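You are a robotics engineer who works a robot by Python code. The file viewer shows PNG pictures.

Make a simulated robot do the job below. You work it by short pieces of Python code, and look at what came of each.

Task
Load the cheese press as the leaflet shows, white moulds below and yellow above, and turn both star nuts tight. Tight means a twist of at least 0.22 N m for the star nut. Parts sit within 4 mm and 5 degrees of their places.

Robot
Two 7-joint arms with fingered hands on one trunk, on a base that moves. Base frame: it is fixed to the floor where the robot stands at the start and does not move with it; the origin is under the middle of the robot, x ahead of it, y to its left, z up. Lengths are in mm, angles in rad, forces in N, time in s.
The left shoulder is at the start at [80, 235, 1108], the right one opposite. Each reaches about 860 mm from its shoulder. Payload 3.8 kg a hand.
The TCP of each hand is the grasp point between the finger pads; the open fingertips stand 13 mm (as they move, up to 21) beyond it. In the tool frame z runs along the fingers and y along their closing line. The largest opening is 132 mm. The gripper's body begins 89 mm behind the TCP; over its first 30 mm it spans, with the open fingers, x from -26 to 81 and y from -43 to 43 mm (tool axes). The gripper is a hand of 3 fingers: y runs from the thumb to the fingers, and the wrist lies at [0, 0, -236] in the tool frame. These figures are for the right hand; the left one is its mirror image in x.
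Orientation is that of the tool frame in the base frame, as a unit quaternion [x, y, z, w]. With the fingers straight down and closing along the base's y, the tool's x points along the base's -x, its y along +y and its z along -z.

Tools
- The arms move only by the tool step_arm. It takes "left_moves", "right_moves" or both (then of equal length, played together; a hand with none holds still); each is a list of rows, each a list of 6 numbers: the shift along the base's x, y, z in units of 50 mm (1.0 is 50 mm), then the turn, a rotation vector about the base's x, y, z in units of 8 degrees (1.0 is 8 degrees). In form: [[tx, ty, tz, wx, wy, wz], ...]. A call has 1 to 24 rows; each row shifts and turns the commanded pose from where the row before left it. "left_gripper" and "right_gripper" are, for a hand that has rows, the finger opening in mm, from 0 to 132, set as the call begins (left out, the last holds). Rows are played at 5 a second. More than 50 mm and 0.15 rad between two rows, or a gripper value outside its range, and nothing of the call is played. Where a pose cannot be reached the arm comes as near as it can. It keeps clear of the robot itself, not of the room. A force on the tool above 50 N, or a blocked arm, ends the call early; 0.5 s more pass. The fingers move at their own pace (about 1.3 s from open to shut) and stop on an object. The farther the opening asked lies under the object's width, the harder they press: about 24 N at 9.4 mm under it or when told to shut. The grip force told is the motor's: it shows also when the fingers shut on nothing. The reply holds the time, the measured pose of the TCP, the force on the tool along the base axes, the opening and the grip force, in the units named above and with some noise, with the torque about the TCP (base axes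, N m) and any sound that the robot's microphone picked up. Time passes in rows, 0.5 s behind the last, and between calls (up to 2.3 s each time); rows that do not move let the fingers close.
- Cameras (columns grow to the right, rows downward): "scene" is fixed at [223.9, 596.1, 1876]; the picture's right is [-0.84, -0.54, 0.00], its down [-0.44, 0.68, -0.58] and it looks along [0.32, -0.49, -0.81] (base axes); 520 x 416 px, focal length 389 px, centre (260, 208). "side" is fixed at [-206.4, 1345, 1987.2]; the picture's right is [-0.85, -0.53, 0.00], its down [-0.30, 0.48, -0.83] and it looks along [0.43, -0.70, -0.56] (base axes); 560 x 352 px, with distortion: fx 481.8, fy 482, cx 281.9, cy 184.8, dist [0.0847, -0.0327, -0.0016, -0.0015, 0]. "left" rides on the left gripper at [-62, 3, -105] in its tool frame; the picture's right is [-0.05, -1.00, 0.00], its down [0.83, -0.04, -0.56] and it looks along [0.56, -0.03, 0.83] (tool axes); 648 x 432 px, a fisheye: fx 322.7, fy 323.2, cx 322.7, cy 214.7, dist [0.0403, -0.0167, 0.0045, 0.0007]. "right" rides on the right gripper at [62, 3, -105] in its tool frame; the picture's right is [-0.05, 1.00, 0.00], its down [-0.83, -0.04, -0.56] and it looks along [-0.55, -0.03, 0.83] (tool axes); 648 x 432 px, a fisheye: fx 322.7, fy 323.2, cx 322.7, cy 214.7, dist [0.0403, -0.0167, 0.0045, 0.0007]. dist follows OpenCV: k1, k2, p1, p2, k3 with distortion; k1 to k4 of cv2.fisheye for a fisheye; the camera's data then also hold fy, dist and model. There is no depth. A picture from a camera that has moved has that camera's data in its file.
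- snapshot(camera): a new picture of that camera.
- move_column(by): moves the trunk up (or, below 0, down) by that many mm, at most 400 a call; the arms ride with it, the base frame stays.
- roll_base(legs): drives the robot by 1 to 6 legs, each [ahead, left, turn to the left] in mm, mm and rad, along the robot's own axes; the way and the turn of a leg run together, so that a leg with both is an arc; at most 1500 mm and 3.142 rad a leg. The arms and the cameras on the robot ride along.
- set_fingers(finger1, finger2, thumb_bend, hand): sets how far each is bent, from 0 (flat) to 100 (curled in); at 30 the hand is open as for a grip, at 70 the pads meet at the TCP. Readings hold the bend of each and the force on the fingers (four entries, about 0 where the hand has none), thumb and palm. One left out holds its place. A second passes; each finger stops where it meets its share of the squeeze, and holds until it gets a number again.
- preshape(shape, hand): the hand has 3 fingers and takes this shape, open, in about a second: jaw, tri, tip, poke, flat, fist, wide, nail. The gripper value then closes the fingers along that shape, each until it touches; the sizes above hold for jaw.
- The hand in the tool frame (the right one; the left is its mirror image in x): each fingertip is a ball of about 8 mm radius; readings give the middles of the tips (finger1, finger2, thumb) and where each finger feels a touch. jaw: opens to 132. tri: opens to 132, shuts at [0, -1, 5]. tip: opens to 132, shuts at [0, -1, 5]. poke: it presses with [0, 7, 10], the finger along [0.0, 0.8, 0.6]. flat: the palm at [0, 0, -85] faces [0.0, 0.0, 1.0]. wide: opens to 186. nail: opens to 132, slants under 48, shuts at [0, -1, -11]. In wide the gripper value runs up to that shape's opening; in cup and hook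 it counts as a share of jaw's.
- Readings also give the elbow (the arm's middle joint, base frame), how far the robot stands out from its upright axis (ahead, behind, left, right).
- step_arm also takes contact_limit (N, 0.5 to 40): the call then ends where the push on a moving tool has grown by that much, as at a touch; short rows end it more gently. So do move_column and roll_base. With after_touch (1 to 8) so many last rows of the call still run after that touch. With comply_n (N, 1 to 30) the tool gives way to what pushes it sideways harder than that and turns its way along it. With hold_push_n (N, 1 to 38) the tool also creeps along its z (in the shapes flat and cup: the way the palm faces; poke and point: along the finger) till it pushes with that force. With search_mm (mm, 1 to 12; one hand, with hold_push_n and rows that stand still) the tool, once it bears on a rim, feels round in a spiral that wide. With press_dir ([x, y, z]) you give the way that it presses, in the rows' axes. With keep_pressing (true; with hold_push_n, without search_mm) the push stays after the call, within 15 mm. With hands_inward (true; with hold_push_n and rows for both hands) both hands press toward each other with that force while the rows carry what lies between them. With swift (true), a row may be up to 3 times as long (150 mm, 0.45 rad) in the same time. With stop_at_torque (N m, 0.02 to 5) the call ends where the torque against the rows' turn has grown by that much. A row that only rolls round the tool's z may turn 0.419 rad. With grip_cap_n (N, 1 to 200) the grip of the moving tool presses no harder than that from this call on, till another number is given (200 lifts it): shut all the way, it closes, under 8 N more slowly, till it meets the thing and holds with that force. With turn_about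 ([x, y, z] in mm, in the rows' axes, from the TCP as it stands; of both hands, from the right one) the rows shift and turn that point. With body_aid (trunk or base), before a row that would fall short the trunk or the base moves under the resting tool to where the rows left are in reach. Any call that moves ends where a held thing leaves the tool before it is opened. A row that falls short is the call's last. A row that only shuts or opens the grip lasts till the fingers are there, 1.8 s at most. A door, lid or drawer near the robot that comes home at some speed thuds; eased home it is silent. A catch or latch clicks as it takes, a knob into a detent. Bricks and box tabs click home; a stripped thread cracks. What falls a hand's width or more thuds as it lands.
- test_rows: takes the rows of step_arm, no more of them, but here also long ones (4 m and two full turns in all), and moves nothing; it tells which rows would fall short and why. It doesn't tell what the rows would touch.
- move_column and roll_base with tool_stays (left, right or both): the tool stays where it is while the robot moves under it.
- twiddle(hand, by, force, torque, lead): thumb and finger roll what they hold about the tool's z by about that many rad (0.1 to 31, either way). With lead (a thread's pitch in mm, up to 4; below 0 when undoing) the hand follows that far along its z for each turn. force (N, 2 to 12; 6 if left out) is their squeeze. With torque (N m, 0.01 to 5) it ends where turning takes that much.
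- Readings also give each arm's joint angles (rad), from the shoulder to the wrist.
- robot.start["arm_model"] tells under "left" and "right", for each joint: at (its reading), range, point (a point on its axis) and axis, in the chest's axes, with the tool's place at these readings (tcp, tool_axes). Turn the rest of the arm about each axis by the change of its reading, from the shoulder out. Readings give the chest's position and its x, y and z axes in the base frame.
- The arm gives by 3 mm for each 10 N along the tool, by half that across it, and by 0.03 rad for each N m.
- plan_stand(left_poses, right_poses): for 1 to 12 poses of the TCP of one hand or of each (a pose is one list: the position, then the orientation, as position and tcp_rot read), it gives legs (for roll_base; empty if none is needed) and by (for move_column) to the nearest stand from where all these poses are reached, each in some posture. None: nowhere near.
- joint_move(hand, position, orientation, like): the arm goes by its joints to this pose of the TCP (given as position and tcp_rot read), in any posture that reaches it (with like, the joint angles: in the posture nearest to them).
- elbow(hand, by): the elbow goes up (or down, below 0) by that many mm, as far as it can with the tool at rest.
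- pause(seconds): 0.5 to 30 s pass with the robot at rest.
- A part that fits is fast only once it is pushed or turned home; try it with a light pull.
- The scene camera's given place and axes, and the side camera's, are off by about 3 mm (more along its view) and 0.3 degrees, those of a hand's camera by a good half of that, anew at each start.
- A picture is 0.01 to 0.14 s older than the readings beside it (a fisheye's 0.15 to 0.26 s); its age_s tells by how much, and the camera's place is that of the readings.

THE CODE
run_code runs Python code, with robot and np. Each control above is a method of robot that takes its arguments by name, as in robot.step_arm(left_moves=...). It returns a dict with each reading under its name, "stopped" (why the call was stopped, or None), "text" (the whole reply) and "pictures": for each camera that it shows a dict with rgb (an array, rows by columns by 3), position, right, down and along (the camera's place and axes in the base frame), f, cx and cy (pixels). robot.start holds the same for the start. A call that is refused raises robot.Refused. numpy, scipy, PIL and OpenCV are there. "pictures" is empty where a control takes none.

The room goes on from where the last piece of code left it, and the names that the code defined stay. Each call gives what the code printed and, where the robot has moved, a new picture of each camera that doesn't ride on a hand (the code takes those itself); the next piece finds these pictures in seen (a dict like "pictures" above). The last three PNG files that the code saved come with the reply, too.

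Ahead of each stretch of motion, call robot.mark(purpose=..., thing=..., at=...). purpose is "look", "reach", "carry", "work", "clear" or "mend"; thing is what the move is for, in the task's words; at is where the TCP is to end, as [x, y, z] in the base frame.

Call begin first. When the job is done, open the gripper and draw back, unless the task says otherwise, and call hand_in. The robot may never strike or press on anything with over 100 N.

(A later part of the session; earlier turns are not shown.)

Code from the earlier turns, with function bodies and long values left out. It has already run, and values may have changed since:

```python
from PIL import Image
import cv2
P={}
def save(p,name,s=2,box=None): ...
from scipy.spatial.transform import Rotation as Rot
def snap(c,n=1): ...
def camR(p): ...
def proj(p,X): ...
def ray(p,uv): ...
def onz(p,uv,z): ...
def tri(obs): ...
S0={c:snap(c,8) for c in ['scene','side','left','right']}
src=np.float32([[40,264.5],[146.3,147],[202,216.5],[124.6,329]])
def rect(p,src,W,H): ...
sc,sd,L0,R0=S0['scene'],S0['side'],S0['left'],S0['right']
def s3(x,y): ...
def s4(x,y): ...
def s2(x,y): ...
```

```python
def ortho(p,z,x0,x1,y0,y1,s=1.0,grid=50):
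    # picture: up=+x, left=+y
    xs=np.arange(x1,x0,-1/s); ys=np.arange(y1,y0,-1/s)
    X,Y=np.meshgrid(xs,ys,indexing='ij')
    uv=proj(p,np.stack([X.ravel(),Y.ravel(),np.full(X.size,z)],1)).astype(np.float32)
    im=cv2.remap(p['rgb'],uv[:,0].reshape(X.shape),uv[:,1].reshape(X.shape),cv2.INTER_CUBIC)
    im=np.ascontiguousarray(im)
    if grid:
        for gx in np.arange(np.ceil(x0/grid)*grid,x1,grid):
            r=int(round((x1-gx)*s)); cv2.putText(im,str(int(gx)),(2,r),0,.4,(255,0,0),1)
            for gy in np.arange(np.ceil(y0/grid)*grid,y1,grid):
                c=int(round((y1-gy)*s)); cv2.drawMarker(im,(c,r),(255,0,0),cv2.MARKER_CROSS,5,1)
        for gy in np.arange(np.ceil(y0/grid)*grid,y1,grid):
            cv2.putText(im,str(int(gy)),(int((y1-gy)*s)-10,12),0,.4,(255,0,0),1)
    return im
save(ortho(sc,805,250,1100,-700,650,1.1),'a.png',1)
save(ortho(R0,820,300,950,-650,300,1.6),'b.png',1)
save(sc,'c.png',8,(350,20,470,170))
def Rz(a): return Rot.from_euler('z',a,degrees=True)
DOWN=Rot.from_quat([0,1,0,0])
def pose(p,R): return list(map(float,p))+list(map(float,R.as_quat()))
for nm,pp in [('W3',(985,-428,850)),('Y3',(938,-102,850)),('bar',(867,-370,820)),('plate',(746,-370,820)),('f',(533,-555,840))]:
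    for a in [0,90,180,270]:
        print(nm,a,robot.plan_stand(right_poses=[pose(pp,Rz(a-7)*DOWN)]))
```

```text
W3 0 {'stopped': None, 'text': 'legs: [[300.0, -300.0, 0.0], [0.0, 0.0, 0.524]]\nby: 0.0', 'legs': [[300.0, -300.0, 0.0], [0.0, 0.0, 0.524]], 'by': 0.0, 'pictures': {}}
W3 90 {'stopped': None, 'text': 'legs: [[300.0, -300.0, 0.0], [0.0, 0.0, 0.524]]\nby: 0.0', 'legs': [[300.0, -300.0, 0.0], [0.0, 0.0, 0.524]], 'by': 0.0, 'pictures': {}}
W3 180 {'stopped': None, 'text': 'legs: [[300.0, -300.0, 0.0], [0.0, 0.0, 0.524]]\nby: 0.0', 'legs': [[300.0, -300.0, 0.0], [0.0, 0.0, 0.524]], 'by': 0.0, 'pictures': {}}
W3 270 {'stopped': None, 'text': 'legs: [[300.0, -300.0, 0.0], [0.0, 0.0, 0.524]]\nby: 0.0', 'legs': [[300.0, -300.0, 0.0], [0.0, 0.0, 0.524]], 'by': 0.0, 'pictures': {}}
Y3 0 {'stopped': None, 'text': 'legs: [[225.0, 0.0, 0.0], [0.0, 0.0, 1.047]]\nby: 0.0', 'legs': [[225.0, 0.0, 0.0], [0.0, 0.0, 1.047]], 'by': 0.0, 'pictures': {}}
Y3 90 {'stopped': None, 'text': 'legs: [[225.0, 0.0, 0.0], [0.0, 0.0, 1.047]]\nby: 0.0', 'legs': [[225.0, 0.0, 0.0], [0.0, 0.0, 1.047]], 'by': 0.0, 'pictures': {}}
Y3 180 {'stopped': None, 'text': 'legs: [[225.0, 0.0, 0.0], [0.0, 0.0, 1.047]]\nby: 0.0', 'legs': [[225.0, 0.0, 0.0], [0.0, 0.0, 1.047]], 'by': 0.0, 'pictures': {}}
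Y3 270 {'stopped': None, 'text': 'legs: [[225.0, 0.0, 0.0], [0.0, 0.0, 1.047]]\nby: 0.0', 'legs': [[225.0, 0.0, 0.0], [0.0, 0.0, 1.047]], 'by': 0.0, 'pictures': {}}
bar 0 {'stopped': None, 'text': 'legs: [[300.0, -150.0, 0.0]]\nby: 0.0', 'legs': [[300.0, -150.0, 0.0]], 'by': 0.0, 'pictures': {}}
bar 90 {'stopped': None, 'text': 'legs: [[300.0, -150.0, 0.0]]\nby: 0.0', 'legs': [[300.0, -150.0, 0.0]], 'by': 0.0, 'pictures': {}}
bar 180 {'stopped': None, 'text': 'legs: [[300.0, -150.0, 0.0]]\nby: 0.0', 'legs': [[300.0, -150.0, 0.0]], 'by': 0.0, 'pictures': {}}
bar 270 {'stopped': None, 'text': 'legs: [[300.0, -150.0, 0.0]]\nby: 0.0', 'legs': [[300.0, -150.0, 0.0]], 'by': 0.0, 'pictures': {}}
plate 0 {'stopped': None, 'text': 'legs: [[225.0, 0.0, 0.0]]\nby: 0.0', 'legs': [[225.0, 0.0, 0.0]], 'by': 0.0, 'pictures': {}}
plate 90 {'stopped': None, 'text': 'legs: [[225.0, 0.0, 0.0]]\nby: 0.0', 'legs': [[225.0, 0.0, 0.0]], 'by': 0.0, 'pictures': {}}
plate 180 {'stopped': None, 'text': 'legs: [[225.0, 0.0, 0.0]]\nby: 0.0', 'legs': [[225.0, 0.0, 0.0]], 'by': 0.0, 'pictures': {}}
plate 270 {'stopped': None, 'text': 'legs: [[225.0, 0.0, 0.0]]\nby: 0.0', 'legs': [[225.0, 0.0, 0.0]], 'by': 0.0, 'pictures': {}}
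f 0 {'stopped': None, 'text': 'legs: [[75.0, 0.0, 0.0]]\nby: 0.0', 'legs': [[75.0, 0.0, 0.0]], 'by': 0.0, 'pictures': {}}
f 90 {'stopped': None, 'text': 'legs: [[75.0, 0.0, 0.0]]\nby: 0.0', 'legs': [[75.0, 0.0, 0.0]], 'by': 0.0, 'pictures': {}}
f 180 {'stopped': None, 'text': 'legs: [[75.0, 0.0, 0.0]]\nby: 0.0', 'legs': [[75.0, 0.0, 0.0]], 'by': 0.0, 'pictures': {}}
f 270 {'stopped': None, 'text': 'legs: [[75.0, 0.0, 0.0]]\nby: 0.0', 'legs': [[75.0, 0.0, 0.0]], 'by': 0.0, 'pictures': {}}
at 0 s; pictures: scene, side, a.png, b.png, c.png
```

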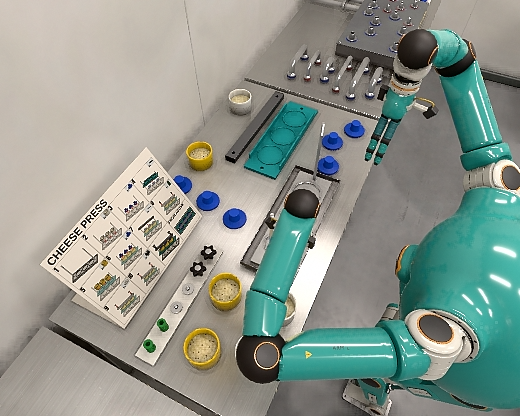

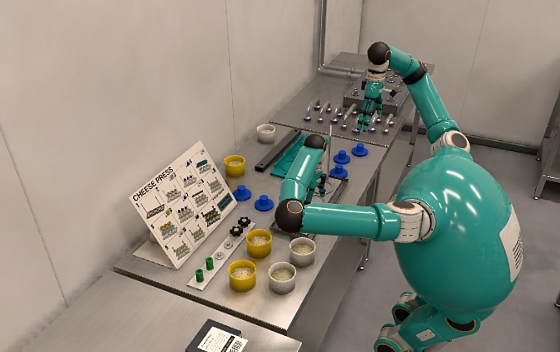

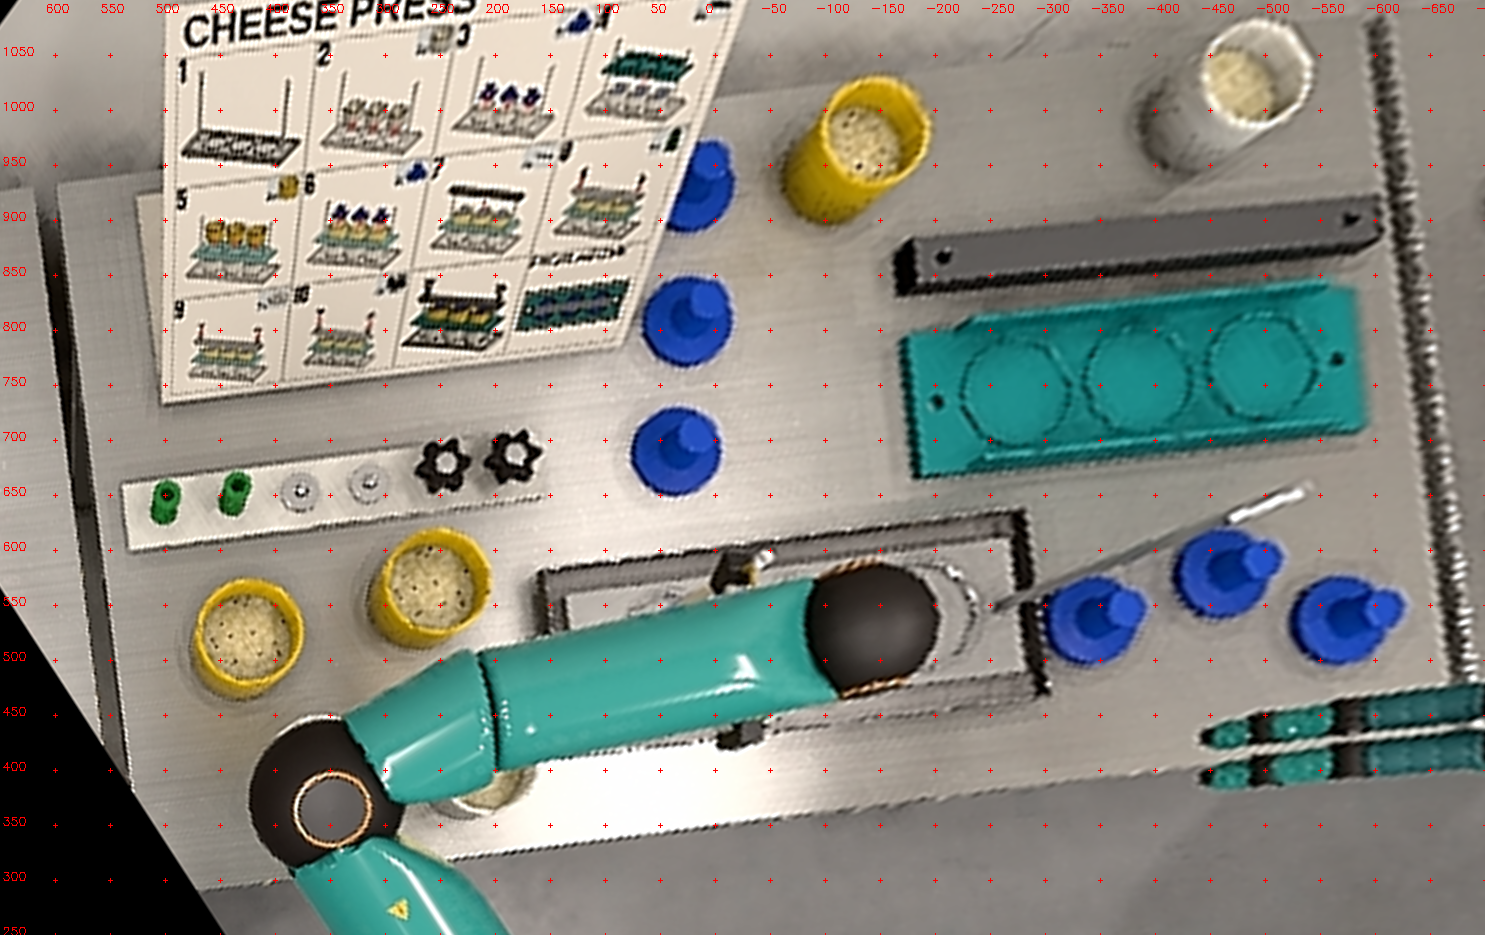

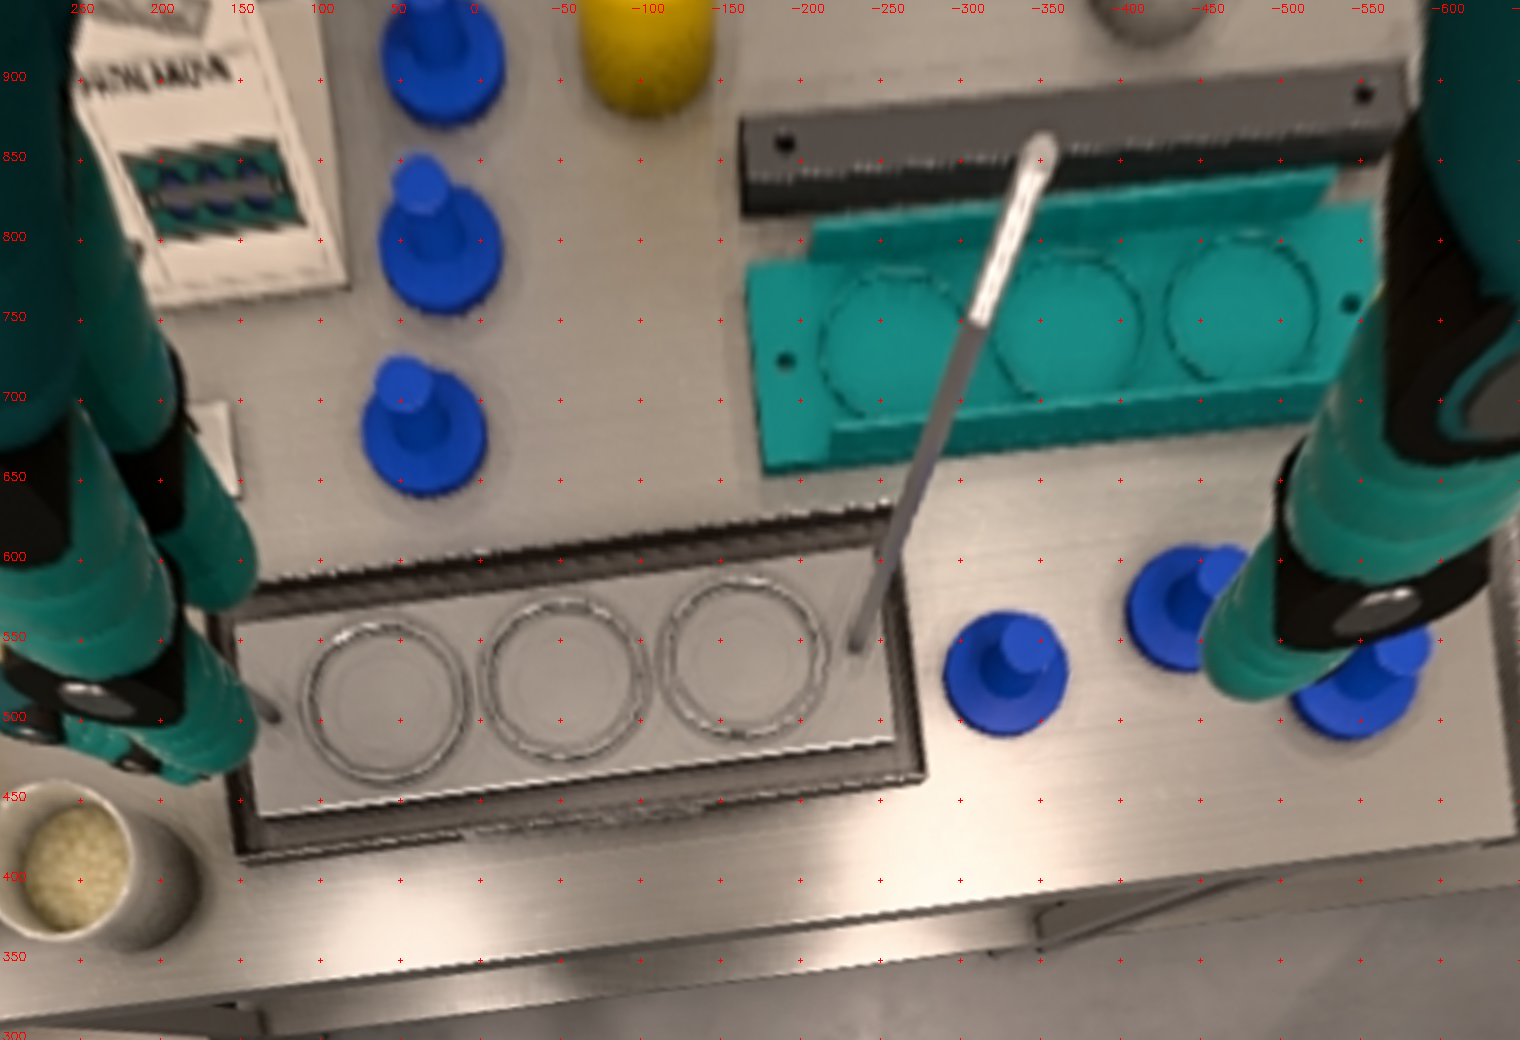

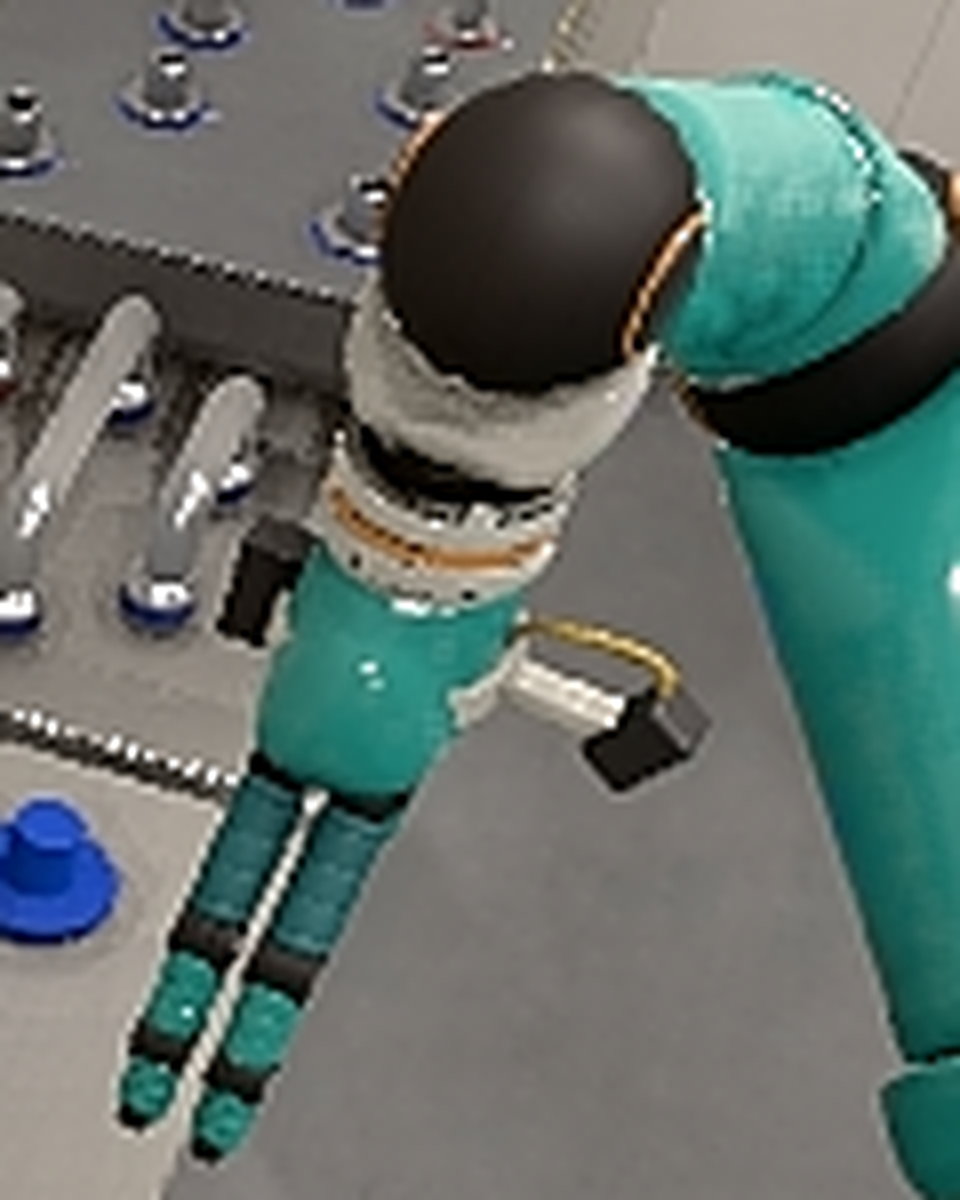

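```python
save(sd,'a.png',4,(260,20,560,352))
AM=robot.start['arm_model']
ST=robot.start
def fk_chest(h,q):
    m=AM[h]; T=np.eye(4); pts=[]; axs=[]
    for i in range(7):
        a=np.array(m['axis'][i]); a=a/np.linalg.norm(a); p=np.array(m['point'][i])
        pts.append(T[:3,:3]@p+T[:3,3]); axs.append(T[:3,:3]@a)
        R=Rot.from_rotvec(a*(q[i]-m['at'][i])).as_matrix()
        Ti=np.eye(4); Ti[:3,:3]=R; Ti[:3,3]=p-R@p; T=T@Ti
    tcp=T[:3,:3]@np.array(m['tcp'])+T[:3,3]; Rt=T[:3,:3]@np.array(m['tool_axes']).T
    return tcp,Rt,np.array(pts),np.array(axs)
def fk(h,q,cp,ca):
    C=np.array(ca).T; t,R,pts,axs=fk_chest(h,q)
    return C@t+cp,C@R,pts@C.T+cp,axs@C.T
for h in ['left','right']:
    t,R,pts,axs=fk(h,ST[h+'_joint angles'],np.array(ST['chest position']),ST['chest axes'])
    print(t,Rot.from_matrix(R).as_quat()); print(pts)
    print(np.linalg.norm(pts[3]-pts[1]),np.linalg.norm(pts[5]-pts[3]),np.linalg.norm(t-pts[5]))
print(robot.test_rows(right_moves=[[(985-345)/50,(-428+139)/50,(850-1205)/50,0,0,0]])['text'])
print(robot.test_rows(right_moves=[[(746-345)/50,(-370+139)/50,(850-1205)/50,0,0,0]])['text'])
def tilt(a,t): # yaw a, then lean so that fingers point ahead by t deg
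    return Rot.from_euler('y',-t,degrees=True)*Rz(a)*DOWN
for nm,pp in [('W3',(985,-428,845)),('Y3',(938,-102,845))]:
  for t in [15,30,45,60]:
    print(nm,t,robot.plan_stand(right_poses=[pose(pp,tilt(180,t))])['text'].replace('\n',' '))
```

```text
[411.  154.6 988.2] [-0.  1. -0. -0.]
[[  52.3  173.3 1094. ]
 [  80.4  234.5 1109.3]
 [ 149.4  301.  1122.1]
 [ 329.1  435.2 1160.7]
 [ 374.4  350.2 1186.5]
 [ 411.7  154.9 1224.4]
 [ 411.6  154.8 1169.4]]
323.7396441863246 299.07442726965877 236.2716635765366
[ 345.2 -140.4 1207.6] [0. 1. 0. 0.]
[[  52.3 -174.5 1094. ]
 [  77.7 -232.7 1121.1]
 [ 140.  -288.9 1169.3]
 [ 293.2 -396.8 1298.5]
 [ 323.7 -322.4 1357.5]
 [ 345.2 -140.7 1443.9]
 [ 345.2 -140.7 1389. ]]
323.8265128513668 299.1106827633079 236.3524038234966
right hand would fall short: row 1 (row 1: the arm is stretched; short by 370.0 mm and 0.0 rad; no clear posture reaches the last pose from here; it does with the base 450.0 mm ahead and 0.0 to the left; with body_aid the robot looks for a place from which the rows are in reach)
right fingertips at the last pose, as now bent (base frame): [[973.0, -354.0, 846.0], [997.0, -354.0, 846.0], [985.0, -503.0, 847.0]]
right hand would fall short: row 1 (row 1: the arm is stretched; short by 77.0 mm and 0.0 rad; no clear posture reaches the last pose from here; it does with the base 100.0 mm ahead and 0.0 to the left and the trunk moved by -150.0; it does with the tool turned by [0.0, -0.524, 0.0] rad about the base axes; with body_aid the robot looks for a place from which the rows are in reach)
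right fingertips at the last pose, as now bent (base frame): [[734.0, -296.0, 846.0], [758.0, -296.0, 846.0], [746.0, -445.0, 847.0]]
W3 15 legs: [[300.0, -150.0, 0.0], [0.0, 0.0, 0.262]] by: 0.0
W3 30 legs: [[300.0, -150.0, 0.0]] by: 0.0
W3 45 legs: [[225.0, -150.0, 0.0]] by: -100.0
W3 60 legs: [[225.0, -150.0, 0.0]] by: -100.0
Y3 15 legs: [[225.0, 0.0, 0.0], [0.0, 0.0, 0.524]] by: 0.0
Y3 30 legs: [[225.0, 0.0, 0.0], [0.0, 0.0, 0.262]] by: 0.0
Y3 45 legs: [[225.0, 0.0, 0.0]] by: 0.0
Y3 60 legs: [[150.0, 75.0, 0.0]] by: -100.0
at 0 s; pictures: scene, side, a.png
```

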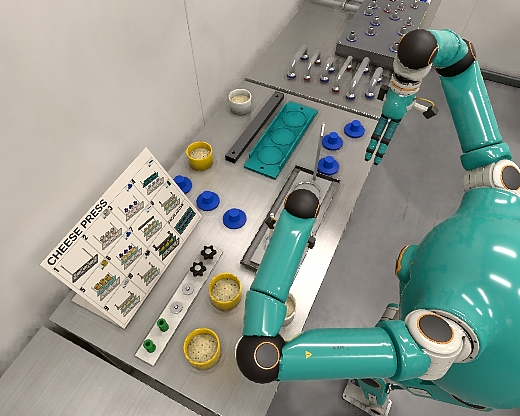

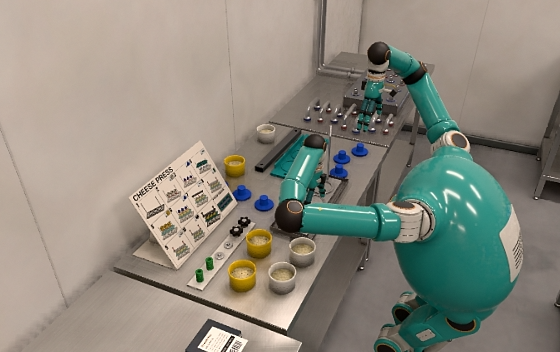

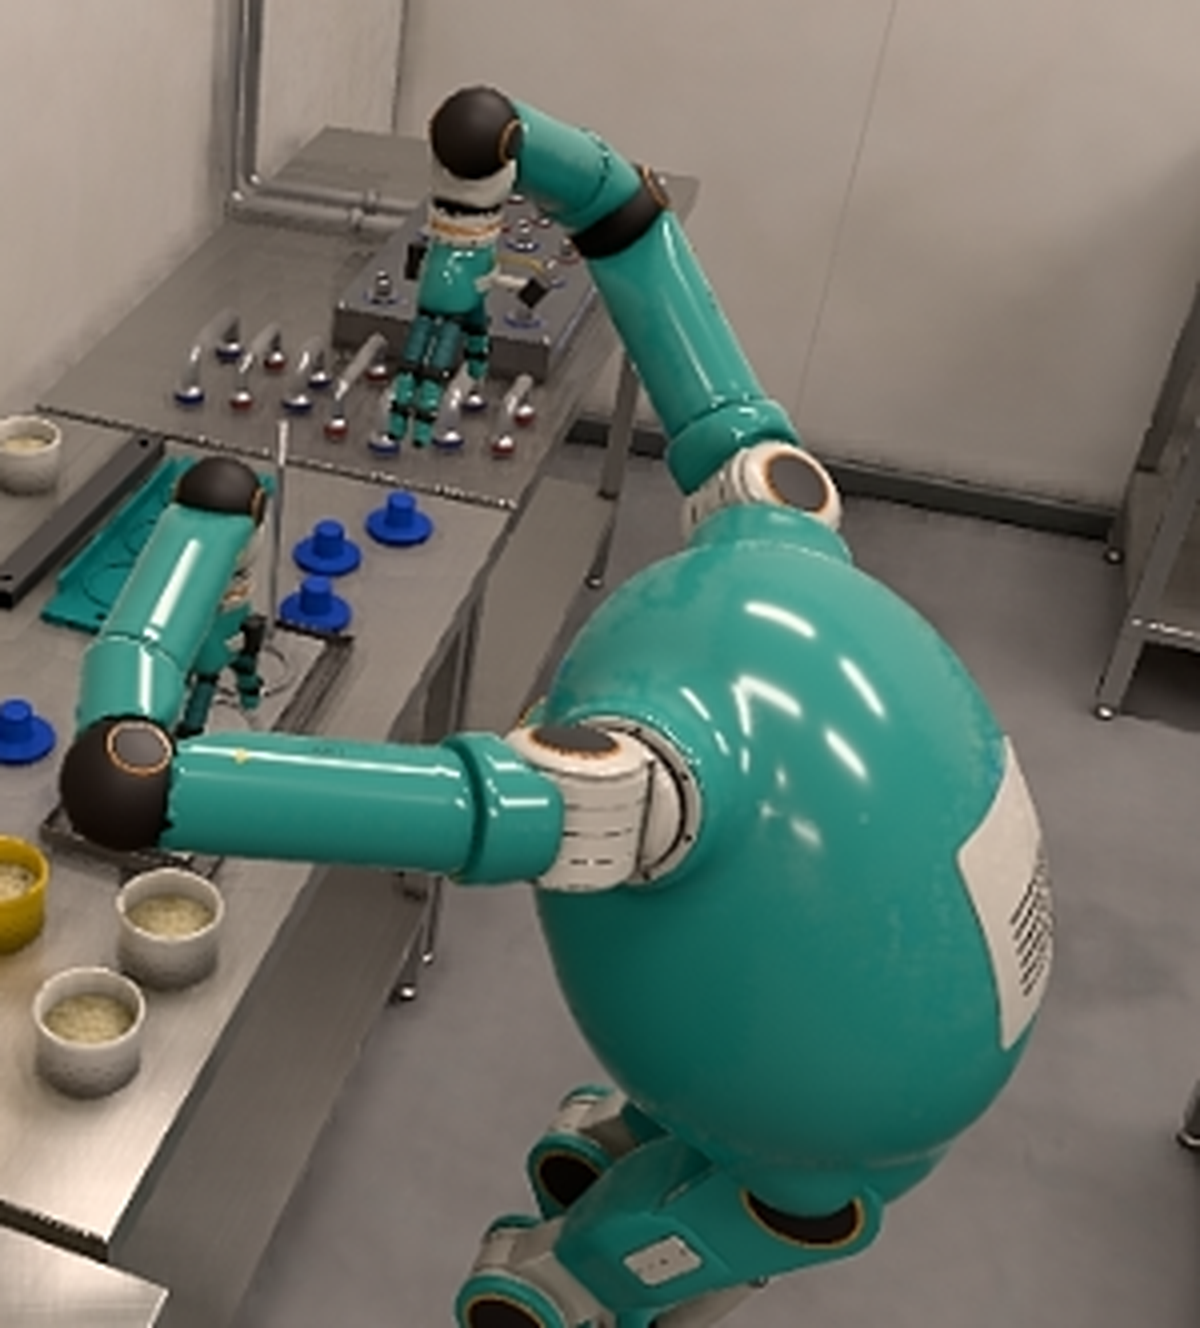

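```python
from scipy.optimize import least_squares
from scipy.ndimage import map_coordinates, gaussian_filter
def circ(c,r,n=72,a0=0,a1=360):
    a=np.radians(np.linspace(a0,a1,n,endpoint=False))
    return np.stack([c[0]+r*np.cos(a),c[1]+r*np.sin(a),np.full(n,c[2])],1)
def overlay(p,curves,box=None,s=3,pts=None,gain=1.0,ticks=True):
    H,W=p['rgb'].shape[:2]
    if box is None: box=(0,0,W,H)
    box=[int(b) for b in box]
    src=p['rgb'] if gain==1 else np.clip(255*(p['rgb']/255.)**(1/gain),0,255).astype(np.uint8)
    im=np.array(Image.fromarray(src).crop(box).resize((int((box[2]-box[0])*s),int((box[3]-box[1])*s)),Image.BICUBIC))
    cols=[(255,0,0),(0,255,0),(255,0,255),(0,200,255),(255,140,0)]
    for i,C in enumerate(curves):
        uv=(proj(p,C)-box[:2]+.5)*s-.5
        for q in uv:
            if np.all(np.abs(q)<5000): cv2.circle(im,(int(round(q[0])),int(round(q[1]))),1,cols[i%5],-1)
    if pts is not None:
        for q in (np.array(pts)-box[:2]+.5)*s-.5: cv2.circle(im,(int(round(q[0])),int(round(q[1]))),1,(255,255,0),-1)
    if ticks:
        st=10 if s>=4 else 20 if s>=2.5 else 50
        for u in range(-(-box[0]//st)*st,box[2],st):
            x=int((u-box[0]+.5)*s); cv2.line(im,(x,0),(x,6),(255,0,0),1); cv2.putText(im,str(u),(x-12,18),0,.38,(255,0,0),1)
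        for v in range(-(-box[1]//st)*st,box[3],st):
            y=int((v-box[1]+.5)*s); cv2.line(im,(0,y),(6,y),(255,0,0),1); cv2.putText(im,str(v),(8,y+4),0,.38,(255,0,0),1)
    return im
def around(p,X,w,h=None):
    u,v=proj(p,X)[0]; h=h or w; return (u-w,v-h,u+w,v+h)
def hcat(ims):
    H=max(i.shape[0] for i in ims); return np.hstack([np.pad(i,((0,H-i.shape[0]),(0,4),(0,0))) for i in ims])
def vcat(ims):
    W=max(i.shape[1] for i in ims); return np.vstack([np.pad(i,((0,4),(0,W-i.shape[1]),(0,0))) for i in ims])
def edgepts(p,c,r,w=3,n=72,a0=0,a1=360,sign=0,ch=None):
    C=circ(c,r,n,a0,a1); C2=circ(c,r+.5,n,a0,a1); uv=proj(p,C)
    tg=proj(p,circ(c,r,n,a0+.5,a1+.5))-uv; tg/=np.linalg.norm(tg,axis=1)[:,None]
    nr=np.stack([tg[:,1],-tg[:,0]],1); nr*=np.sign(np.sum(nr*(proj(p,C2)-uv),1))[:,None]
    I=p.get('flt',p['rgb'].astype(float))
    if ch is not None: I=(I@np.array(ch,float))[...,None]
    ts=np.arange(-w-1,w+1.01,.1); out=[];st=[]
    H,W=I.shape[:2]
    for q,nn in zip(uv,nr):
        pp=q+ts[:,None]*nn
        if pp.min()<1 or pp[:,0].max()>W-2 or pp[:,1].max()>H-2: continue
        x0,y0=np.maximum(np.floor(pp.min(0)).astype(int)-4,0); x1,y1=np.ceil(pp.max(0)).astype(int)+5
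        pr=np.stack([map_coordinates(I[y0:y1,x0:x1,k],[pp[:,1]-y0,pp[:,0]-x0],order=3,mode='nearest') for k in range(I.shape[2])],1)
        g=pr[10:]-pr[:-10]; tt=ts[5:-5]
        g=np.linalg.norm(g,axis=1) if sign==0 else sign*g.mean(1)
        k=np.argmax(g)
        if 0<k<len(g)-1: out.append(q+tt[k]*nn); st.append(g[k])
    return np.array(out),np.array(st)
def fitc(p,c,r,w=3,sign=0,fix='z',minst=4,it=2,**kw):
    c=np.array(c,float)
    for i in range(it):
        E,st=edgepts(p,c,r,w=w,sign=sign,**kw); E=E[st>minst]
        def f(x):
            z=c[2] if fix in('z','zr') else x[2]; rr=x[2] if fix=='z' else r
            Q=onz(p,E,z); return np.hypot(Q[:,0]-x[0],Q[:,1]-x[1])-rr
        o=least_squares(f,[c[0],c[1],r if fix=='z' else c[2]],loss='cauchy',f_scale=.4)
        c[:2]=o.x[:2]
        if fix=='z': r=o.x[2]
        elif fix=='r': c[2]=o.x[2]
        w=max(1.5,w/2)
    return c,r,E,np.median(np.abs(o.fun))
ims=[]
for nm,c0,cams in [('W1',(402,230,862),[L0,R0,sd]),('W2',(396,371,862),[L0,R0,sd])]:
    row=[]
    for p in cams:
        c,r,E,e=fitc(p,c0,46,w=4 if p is L0 else 2,sign=-1)
        print(nm,c,round(r,1),round(e,2))
        row.append(overlay(p,[circ(c,r)],around(p,c,80 if p is L0 else 40),3 if p is L0 else 6))
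    ims.append(hcat(row))
save(vcat(ims),'a.png',1)
save(overlay(L0,[],(300,0,648,130),4),'b.png',1)
```

```text
W1 [402.7 233.9 862. ] 45.6 0.15
W1 [401.2 231.6 862. ] 45.7 0.21
W1 [400.5 229.4 862. ] 46.9 0.39
W2 [393.4 377.4 862. ] 48.1 0.31
W2 [395.8 375.  862. ] 46.0 0.56
W2 [394.6 372.8 862. ] 46.5 0.55
at 0 s; pictures: a.png, b.png
```

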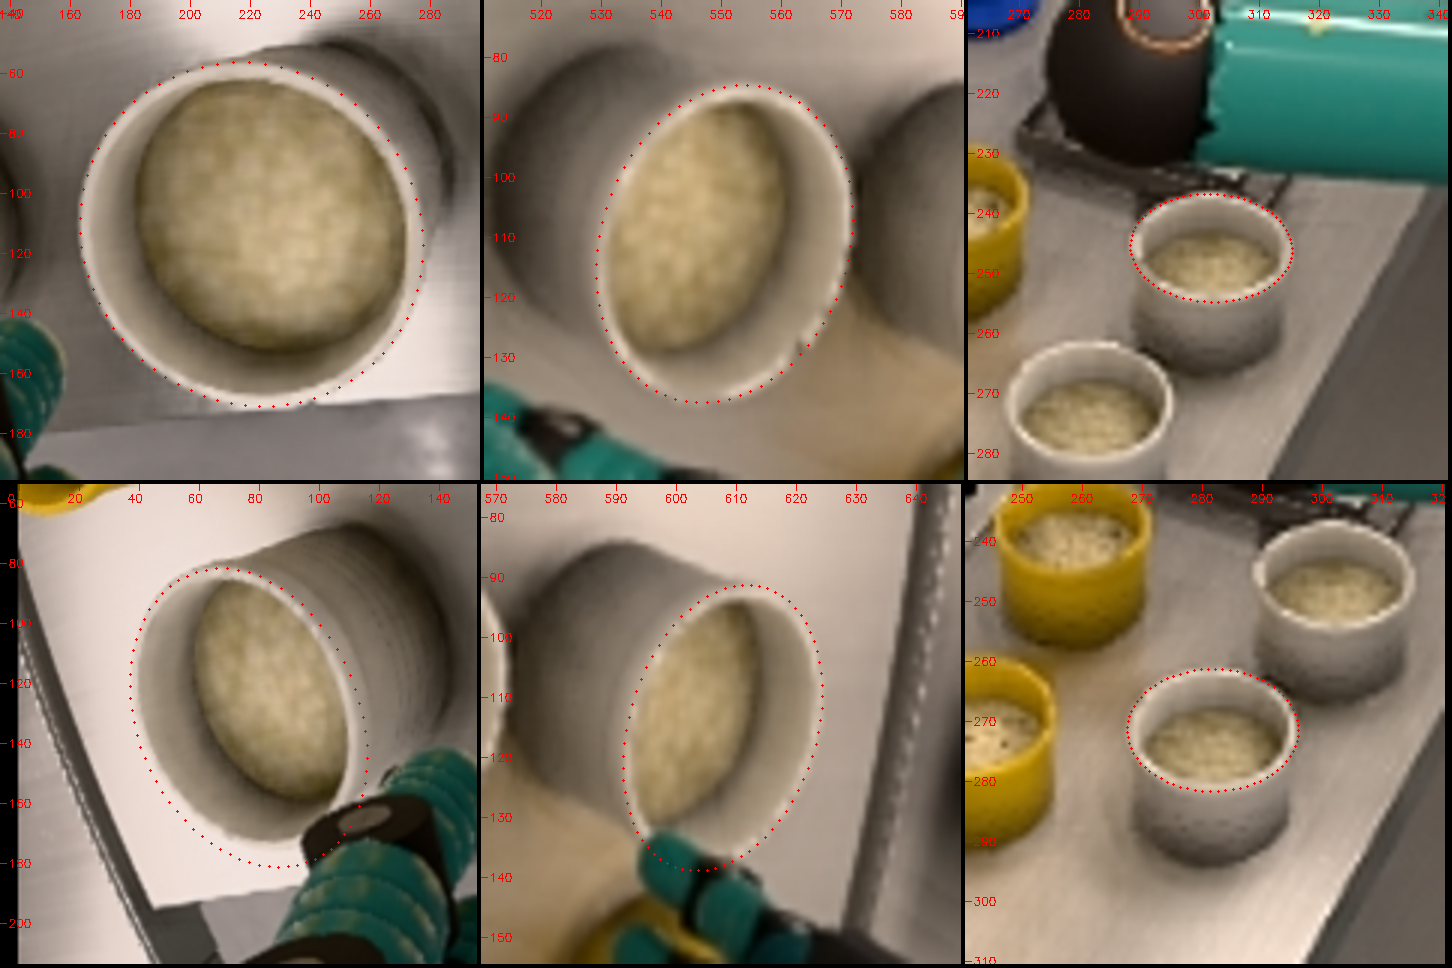

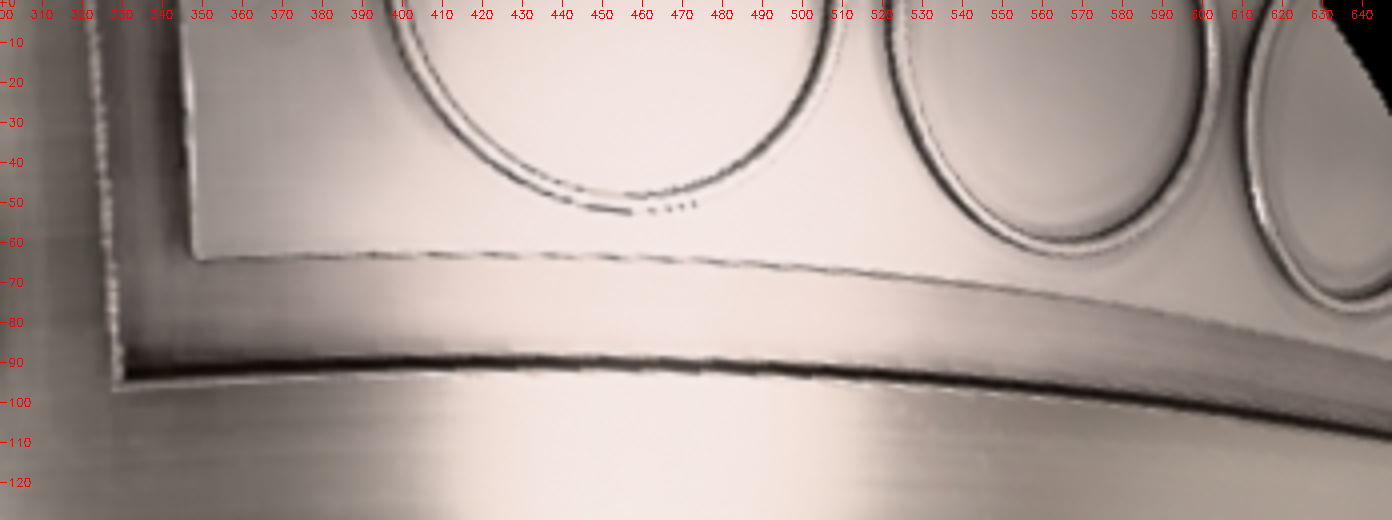

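```python
L0=snap('left',16); R0=snap('right',16)
print(L0['position'],R0['position'])
save(vcat([ortho(L0,825,400,600,-280,180,3,20),ortho(R0,825,400,620,-280,180,3,20)]),'a.png',1)
```

```text
[ 472.3  159.2 1093. ] [ 283.3 -135.7 1309.3]
at 0 s; pictures: a.png
```

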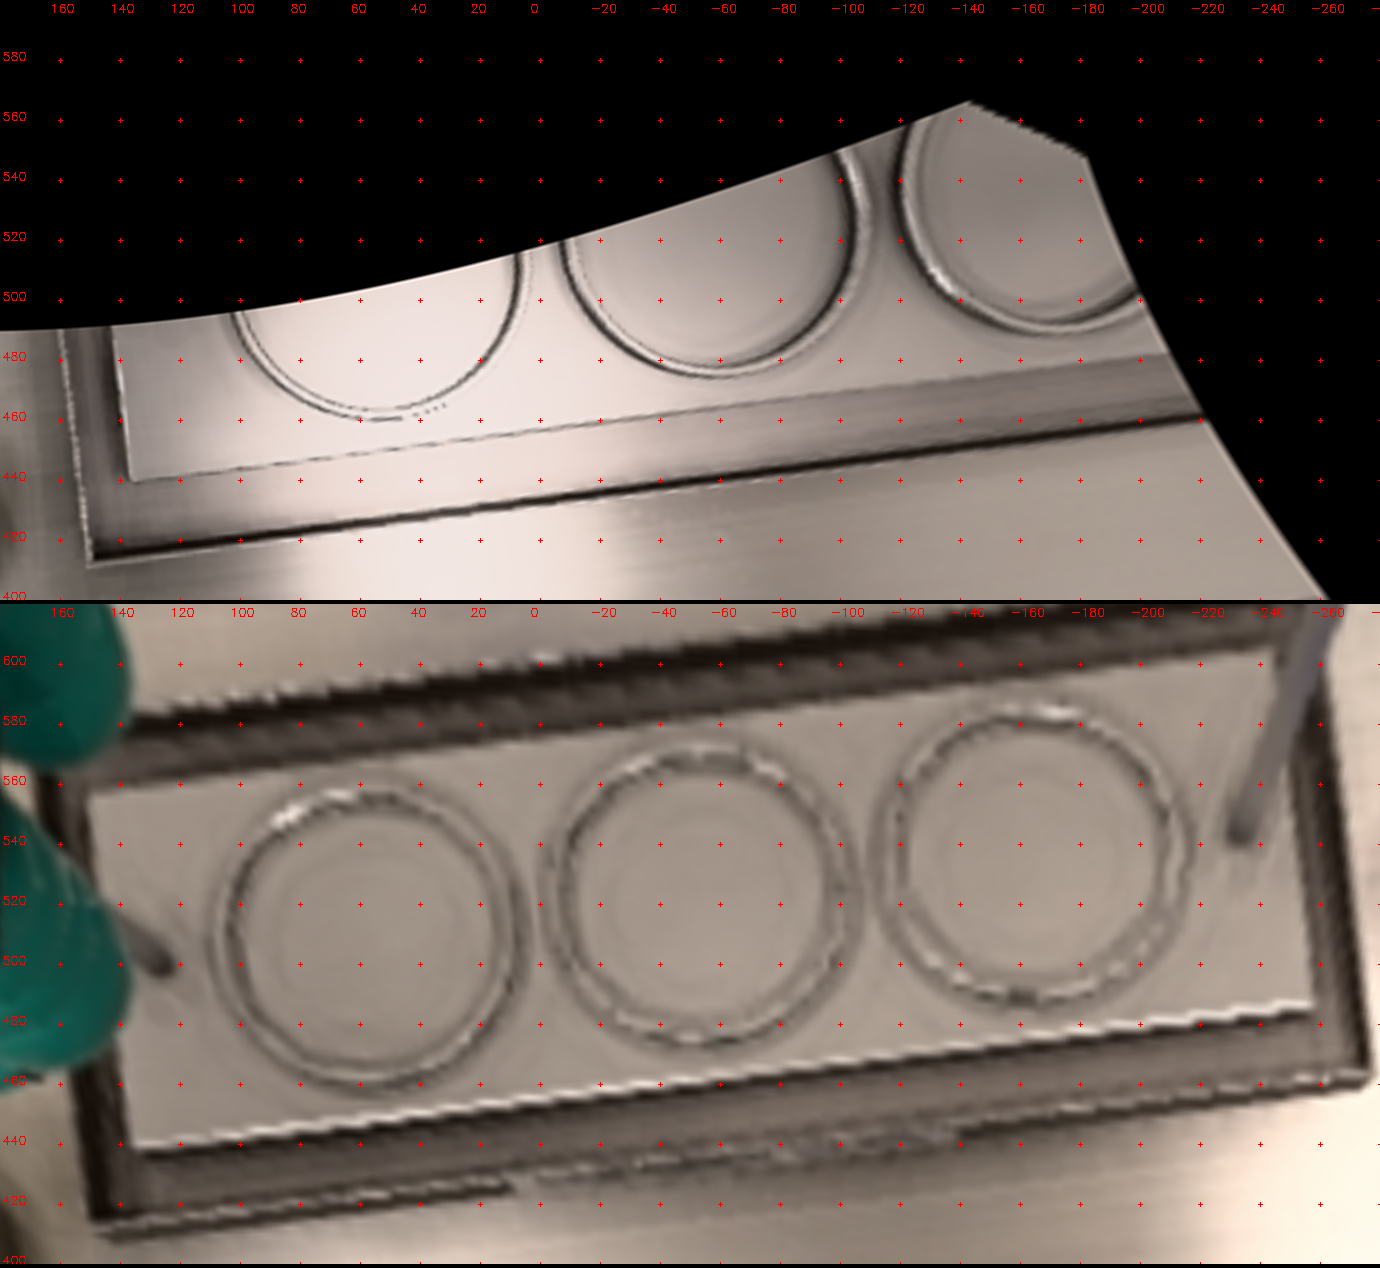

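```python
import time
from scipy.spatial.transform import Slerp
ST=dict(robot.start); LOG=[]
def upd(r,show=True):
    global ST
    for k,v in r.items():
        if k not in('pictures',): ST[k]=v
    LOG.append({k:v for k,v in r.items() if k!='pictures'})
    if show: brief(r)
    return r
def brief(r,hands=('left','right')):
    print('t',r.get('time'),'stopped:',r.get('stopped'))
    for h in hands:
        R=Rot.from_quat(ST[h+'_tcp_rot']); M=R.as_matrix()
        print(' ',h,ST[h+'_position'],'z',np.round(M[:,2],3).tolist(),'yaz %.1f'%np.degrees(np.arctan2(M[1,1],M[0,1])),'F',ST[h+'_contact_force'],'M',ST[h+'_moment'],'gap',ST[h+'_finger_gap'],'g',ST[h+'_grasp_force'],'elb',ST[h+'_elbow'],'q',np.round(ST[h+'_joint angles'],2).tolist())
    known=tuple(k+':' for k in robot.start.keys())
    for l in r.get('text','').split('\n'):
        if not l.startswith(known) and l.strip(): print('  >>',l)
def cur(h): return np.array(ST[h+'_position'],float),Rot.from_quat(ST[h+'_tcp_rot'])
def ori(az,lean=0,laz=None):
    # az: azimuth of tool y (thumb->fingers); lean: fingers swing toward azimuth laz by that many degrees
    R=Rz(az-90)*DOWN
    if lean:
        a=np.radians(laz); R=Rot.from_rotvec(np.radians(lean)*np.array([np.sin(a),-np.cos(a),0]))*R
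    return R
def mkpath(p0,R0_,wps,v=38,w=0.125,blend=40,ease=True,n=None):
    # wps: list of (pos, Rot or None); Rot None = interpolated by distance
    Ps=[np.array(p0,float)]+[np.array(a[0],float) for a in wps]; Rs=[R0_]+[a[1] for a in wps]
    d=np.r_[0,np.cumsum([np.linalg.norm(b-a)+1e-6 for a,b in zip(Ps,Ps[1:])])]
    if Rs[-1] is None: Rs[-1]=[r for r in Rs if r is not None][-1]
    k=[i for i,r in enumerate(Rs) if r is not None]; sl=Slerp(d[k],Rot.concatenate([Rs[i] for i in k])); Rs=[sl(x) for x in d]
    c=[max(np.linalg.norm(Ps[i+1]-Ps[i])/v,(Rs[i+1]*Rs[i].inv()).magnitude()/w,1e-4) for i in range(len(Ps)-1)]
    s=np.r_[0,np.cumsum(c)]; Ps=np.array(Ps); sl=Slerp(s,Rot.concatenate(Rs))
    lin=lambda x:np.array([np.interp(x,s,Ps[:,j]) for j in range(3)])
    def at(x):
        for i in range(1,len(s)-1):
            b=min(blend/v,c[i-1]/2,c[i]/2)
            if abs(x-s[i])<b:
                t=(x-s[i]+b)/(2*b); return (1-t)**2*lin(s[i]-b)+2*t*(1-t)*Ps[i]+t*t*lin(s[i]+b)
        return lin(x)
    N=int(np.ceil(s[-1]+(1.2 if ease else 0)-1e-6)); N=max(N,1)
    if n: N=max(n,N)
    wt=np.ones(N)
    if ease and N>=3: wt[0]=.55; wt[-1]=.35
    if ease and N>=6: wt[-2]=.8
    x=np.minimum(np.cumsum(wt)/wt.sum()*s[-1],s[-1])
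    return [(at(a),sl(a)) for a in x]
def torows(p,R,path):
    rows=[]
    for q,Q in path:
        rows.append(list(map(float,np.r_[(q-p)/50,(Q*R.inv()).as_rotvec()/np.radians(8)]))); p,R=q,Q
    return rows
def ik(h,q,p,R,cp,ca,it=30,bias=None):
    q=np.array(q,float); rg=np.array(AM[h]['range'])
    for i in range(it):
        t,Rt,pts,axs=fk(h,q,cp,ca)
        e=np.r_[(p-t)/300,(R*Rot.from_matrix(Rt).inv()).as_rotvec()]
        if np.linalg.norm(e)<1e-4: break
        J=np.vstack([np.cross(axs,t-pts).T/300,axs.T])
        for k in range(2):
            dq=J.T@np.linalg.solve(J@J.T+1e-4*np.eye(6),e)
            bad=((q<=rg[:,0]+1e-6)&(dq<0))|((q>=rg[:,1]-1e-6)&(dq>0))
            if not bad.any(): break
            J[:,bad]=0
        dq*=min(1,.2/np.abs(dq).max()); q=np.clip(q+dq,rg[:,0],rg[:,1])
    return q,np.linalg.norm(e[:3])*300,np.linalg.norm(e[3:])
def swivel(h,q,cp,ca):
    t,Rt,pts,axs=fk(h,q,cp,ca); S,E,W=pts[1],pts[3],pts[5]
    n=(W-S)/np.linalg.norm(W-S); e=E-S-n*((E-S)@n); dn=np.array([0,0,-1.]); dn-=n*(dn@n); dn/=np.linalg.norm(dn)
    o=np.cross(n,dn)*(1 if h=='left' else -1)
    return np.degrees(np.arctan2(e@o,e@dn)),np.linalg.norm(W-S)
def seg(a,b,r,n=10): return [(a+(b-a)*t,r) for t in np.linspace(0,1,n)]
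def handballs(h,p,R,gap):
    sx=1 if h=='right' else -1; B=[]; y=gap/2+8; A=np.array
    for x,sg in[(12,1),(-12,1),(0,-1)]:
        B+=seg(A([x,sg*y,5.]),A([x*1.1,sg*(y+2),-30.]),10,4)+seg(A([x*1.1,sg*(y+2),-30.]),A([x*1.2,sg*28,-89.]),13,5)
    for z in(-105,-125): B+=[(A([0,17.,z]),28),(A([0,-17.,z]),28)]
    B+=seg(A([0,0,-145.]),A([0,0,-236.]),38,6)+[(A([sx*66,3,-112.]),19),(A([sx*40,0,-115.]),12),(A([-sx*38,0,-135.]),15)]
    M=R.as_matrix(); return [(p+M@b,r) for b,r in B]
RODS=[np.array([497.,126.5]),np.array([540.,-232.])]; RTOP=1090
LEAF=np.array([[734,504,807],[783,90,807],[934,107,1066],[884,523,1065]],float)
def clear(B):
    C=np.array([b for b,r in B]); r=np.array([r for b,r in B]); out={}
    for i,x in enumerate(RODS):
        out['rod'+'LR'[i]]=np.min(np.sqrt(np.sum((C[:,:2]-x)**2,1)+np.maximum(C[:,2]-RTOP,0)**2)-r-5)
    a=LEAF[1]-LEAF[0]; b=LEAF[3]-LEAF[0]; D=C-LEAF[0]
    Q=np.clip(D@a/(a@a),0,1)[:,None]*a+np.clip(D@b/(b@b),0,1)[:,None]*b
    out['leaf']=np.min(np.linalg.norm(D-Q,axis=1)-r)
    return out
def sim(h,path,gap=None,q=None,cp=None,ca=None,verbose=True):
    q=ST[h+'_joint angles'] if q is None else q; cp=np.array(ST['chest position']) if cp is None else cp; ca=ST['chest axes'] if ca is None else ca
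    gap=ST[h+'_finger_gap'] if gap is None else gap; mh={};ma={}; worst=0; mr=0
    for p,R in path:
        q,e,er=ik(h,q,p,R,cp,ca); worst=max(worst,e,er*100); t,Rt,pts,axs=fk(h,q,cp,ca)
        for k,v in clear(handballs(h,p,R,gap)).items(): mh[k]=min(mh.get(k,999),round(v))
        for k,v in clear(seg(pts[1],pts[3],46,14)+seg(pts[3],(pts[3]+pts[5]*1.0)/2,45,8)+seg(pts[3],pts[5],37,18)).items(): ma[k]=min(ma.get(k,999),round(v))
        mr=max(mr,swivel(h,q,cp,ca)[1])
    if verbose: print(h,'rows',len(path),'err %.1f'%worst,'hand',mh,'arm',ma,'elbow',pts[3].round(),'swivel %.0f'%swivel(h,q,cp,ca)[0],'maxreach %.0f'%mr,'q',np.round(q,2).tolist())
    return q
def plan(h,wps,**k):
    p,R=cur(h); return mkpath(p,R,wps,**k)
def run(left=None,right=None,lg=None,rg=None,show=True,**kw):
    rows={h:torows(*cur(h),pa) for h,pa in(('left',left),('right',right)) if pa}
    n=max(len(r) for r in rows.values())
    for h in rows: rows[h]+=[[0.]*6]*(n-len(rows[h]))
    nc=-(-n//24); sz=-(-n//nc)
    for i in range(0,n,sz):
        a={h+'_moves':r[i:i+sz] for h,r in rows.items()}
        if lg is not None: a['left_gripper']=lg
        if rg is not None: a['right_gripper']=rg
        r=upd(robot.step_arm(**a,**kw),False)
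        if r['stopped']: break
    if show: brief(r,list(rows))
    return r
def go(h,wps,g=None,v=38,w=.125,blend=40,ease=True,n=None,**kw):
    pa=plan(h,wps,v=v,w=w,blend=blend,ease=ease,n=n)
    return run(**{h:pa,h[0]+'g':g},**kw)
def grip(h,g,n=1,**kw):
    r=upd(robot.step_arm(**{h+'_moves':[[0.]*6]*n,h+'_gripper':g},**kw),False); brief(r,[h]); return r
def mark(pu,th,at): robot.mark(purpose=pu,thing=th,at=[float(round(x,1)) for x in at])
for h in('left','right'): print(h,swivel(h,ST[h+'_joint angles'],np.array(ST['chest position']),ST['chest axes']))
print('bump',tri([(sc,s3(1197,790)),(sd,np.array([260+522/4,20+715/4]))]))
A=7.0
pa=plan('left',[((402,200,975),ori(80)),((402,232,915),ori(A)),((402,232,840),ori(A))])
q=sim('left',pa,gap=132)
pa2=mkpath(*pa[-1],[((402,232,925),ori(A)),((400,100,925),ori(A)),((522,-54,925),ori(A)),((522,-54,866),ori(A))])
q2=sim('left',pa2,gap=92,q=q)
pa2=mkpath(*pa[-1],[((402,232,925),ori(A)),((400,100,925),ori(A)),((509,56,925),ori(A)),((509,56,866),ori(A))])
q2=sim('left',pa2,gap=92,q=q)
print(robot.test_rows(left_moves=torows(*cur('left'),pa))['text'])
```

```text
left (np.float64(86.91281694679533), np.float64(359.69739870061835))
right (np.float64(90.95992993901983), np.float64(429.2815706914296))
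bump (array([ 177.3,   39.6, 1030. ]), [array([ 2.1, -0.4]), array([-1.4,  0.5])])
left rows 15 err 0.0 hand {'rodL': 27, 'rodR': 338, 'leaf': 279} arm {'rodL': 100, 'rodR': 403, 'leaf': 411} elbow [ 268.  499. 1093.] swivel 91 maxreach 350 q [1.42, 1.37, -1.01, 2.24, -1.63, 1.52, -1.81]
left rows 14 err 0.0 hand {'rodL': 19, 'rodR': 89, 'leaf': 240} arm {'rodL': -1, 'rodR': 137, 'leaf': 366} elbow [ 403.  220. 1085.] swivel 83 maxreach 528 q [1.88, 0.44, -1.19, 1.31, -1.68, 1.64, -1.76]
left rows 12 err 0.0 hand {'rodL': 6, 'rodR': 200, 'leaf': 219} arm {'rodL': -23, 'rodR': 248, 'leaf': 351} elbow [ 389.  329. 1079.] swivel 83 maxreach 465 q [1.75, 0.76, -1.13, 1.65, -1.66, 1.66, -1.77]
every row is in reach
left fingertips at the last pose, as now bent (base frame): [[477.0, 230.0, 834.0], [475.0, 254.0, 834.0], [328.0, 223.0, 836.0]]
at 0 s; pictures: scene, side
```

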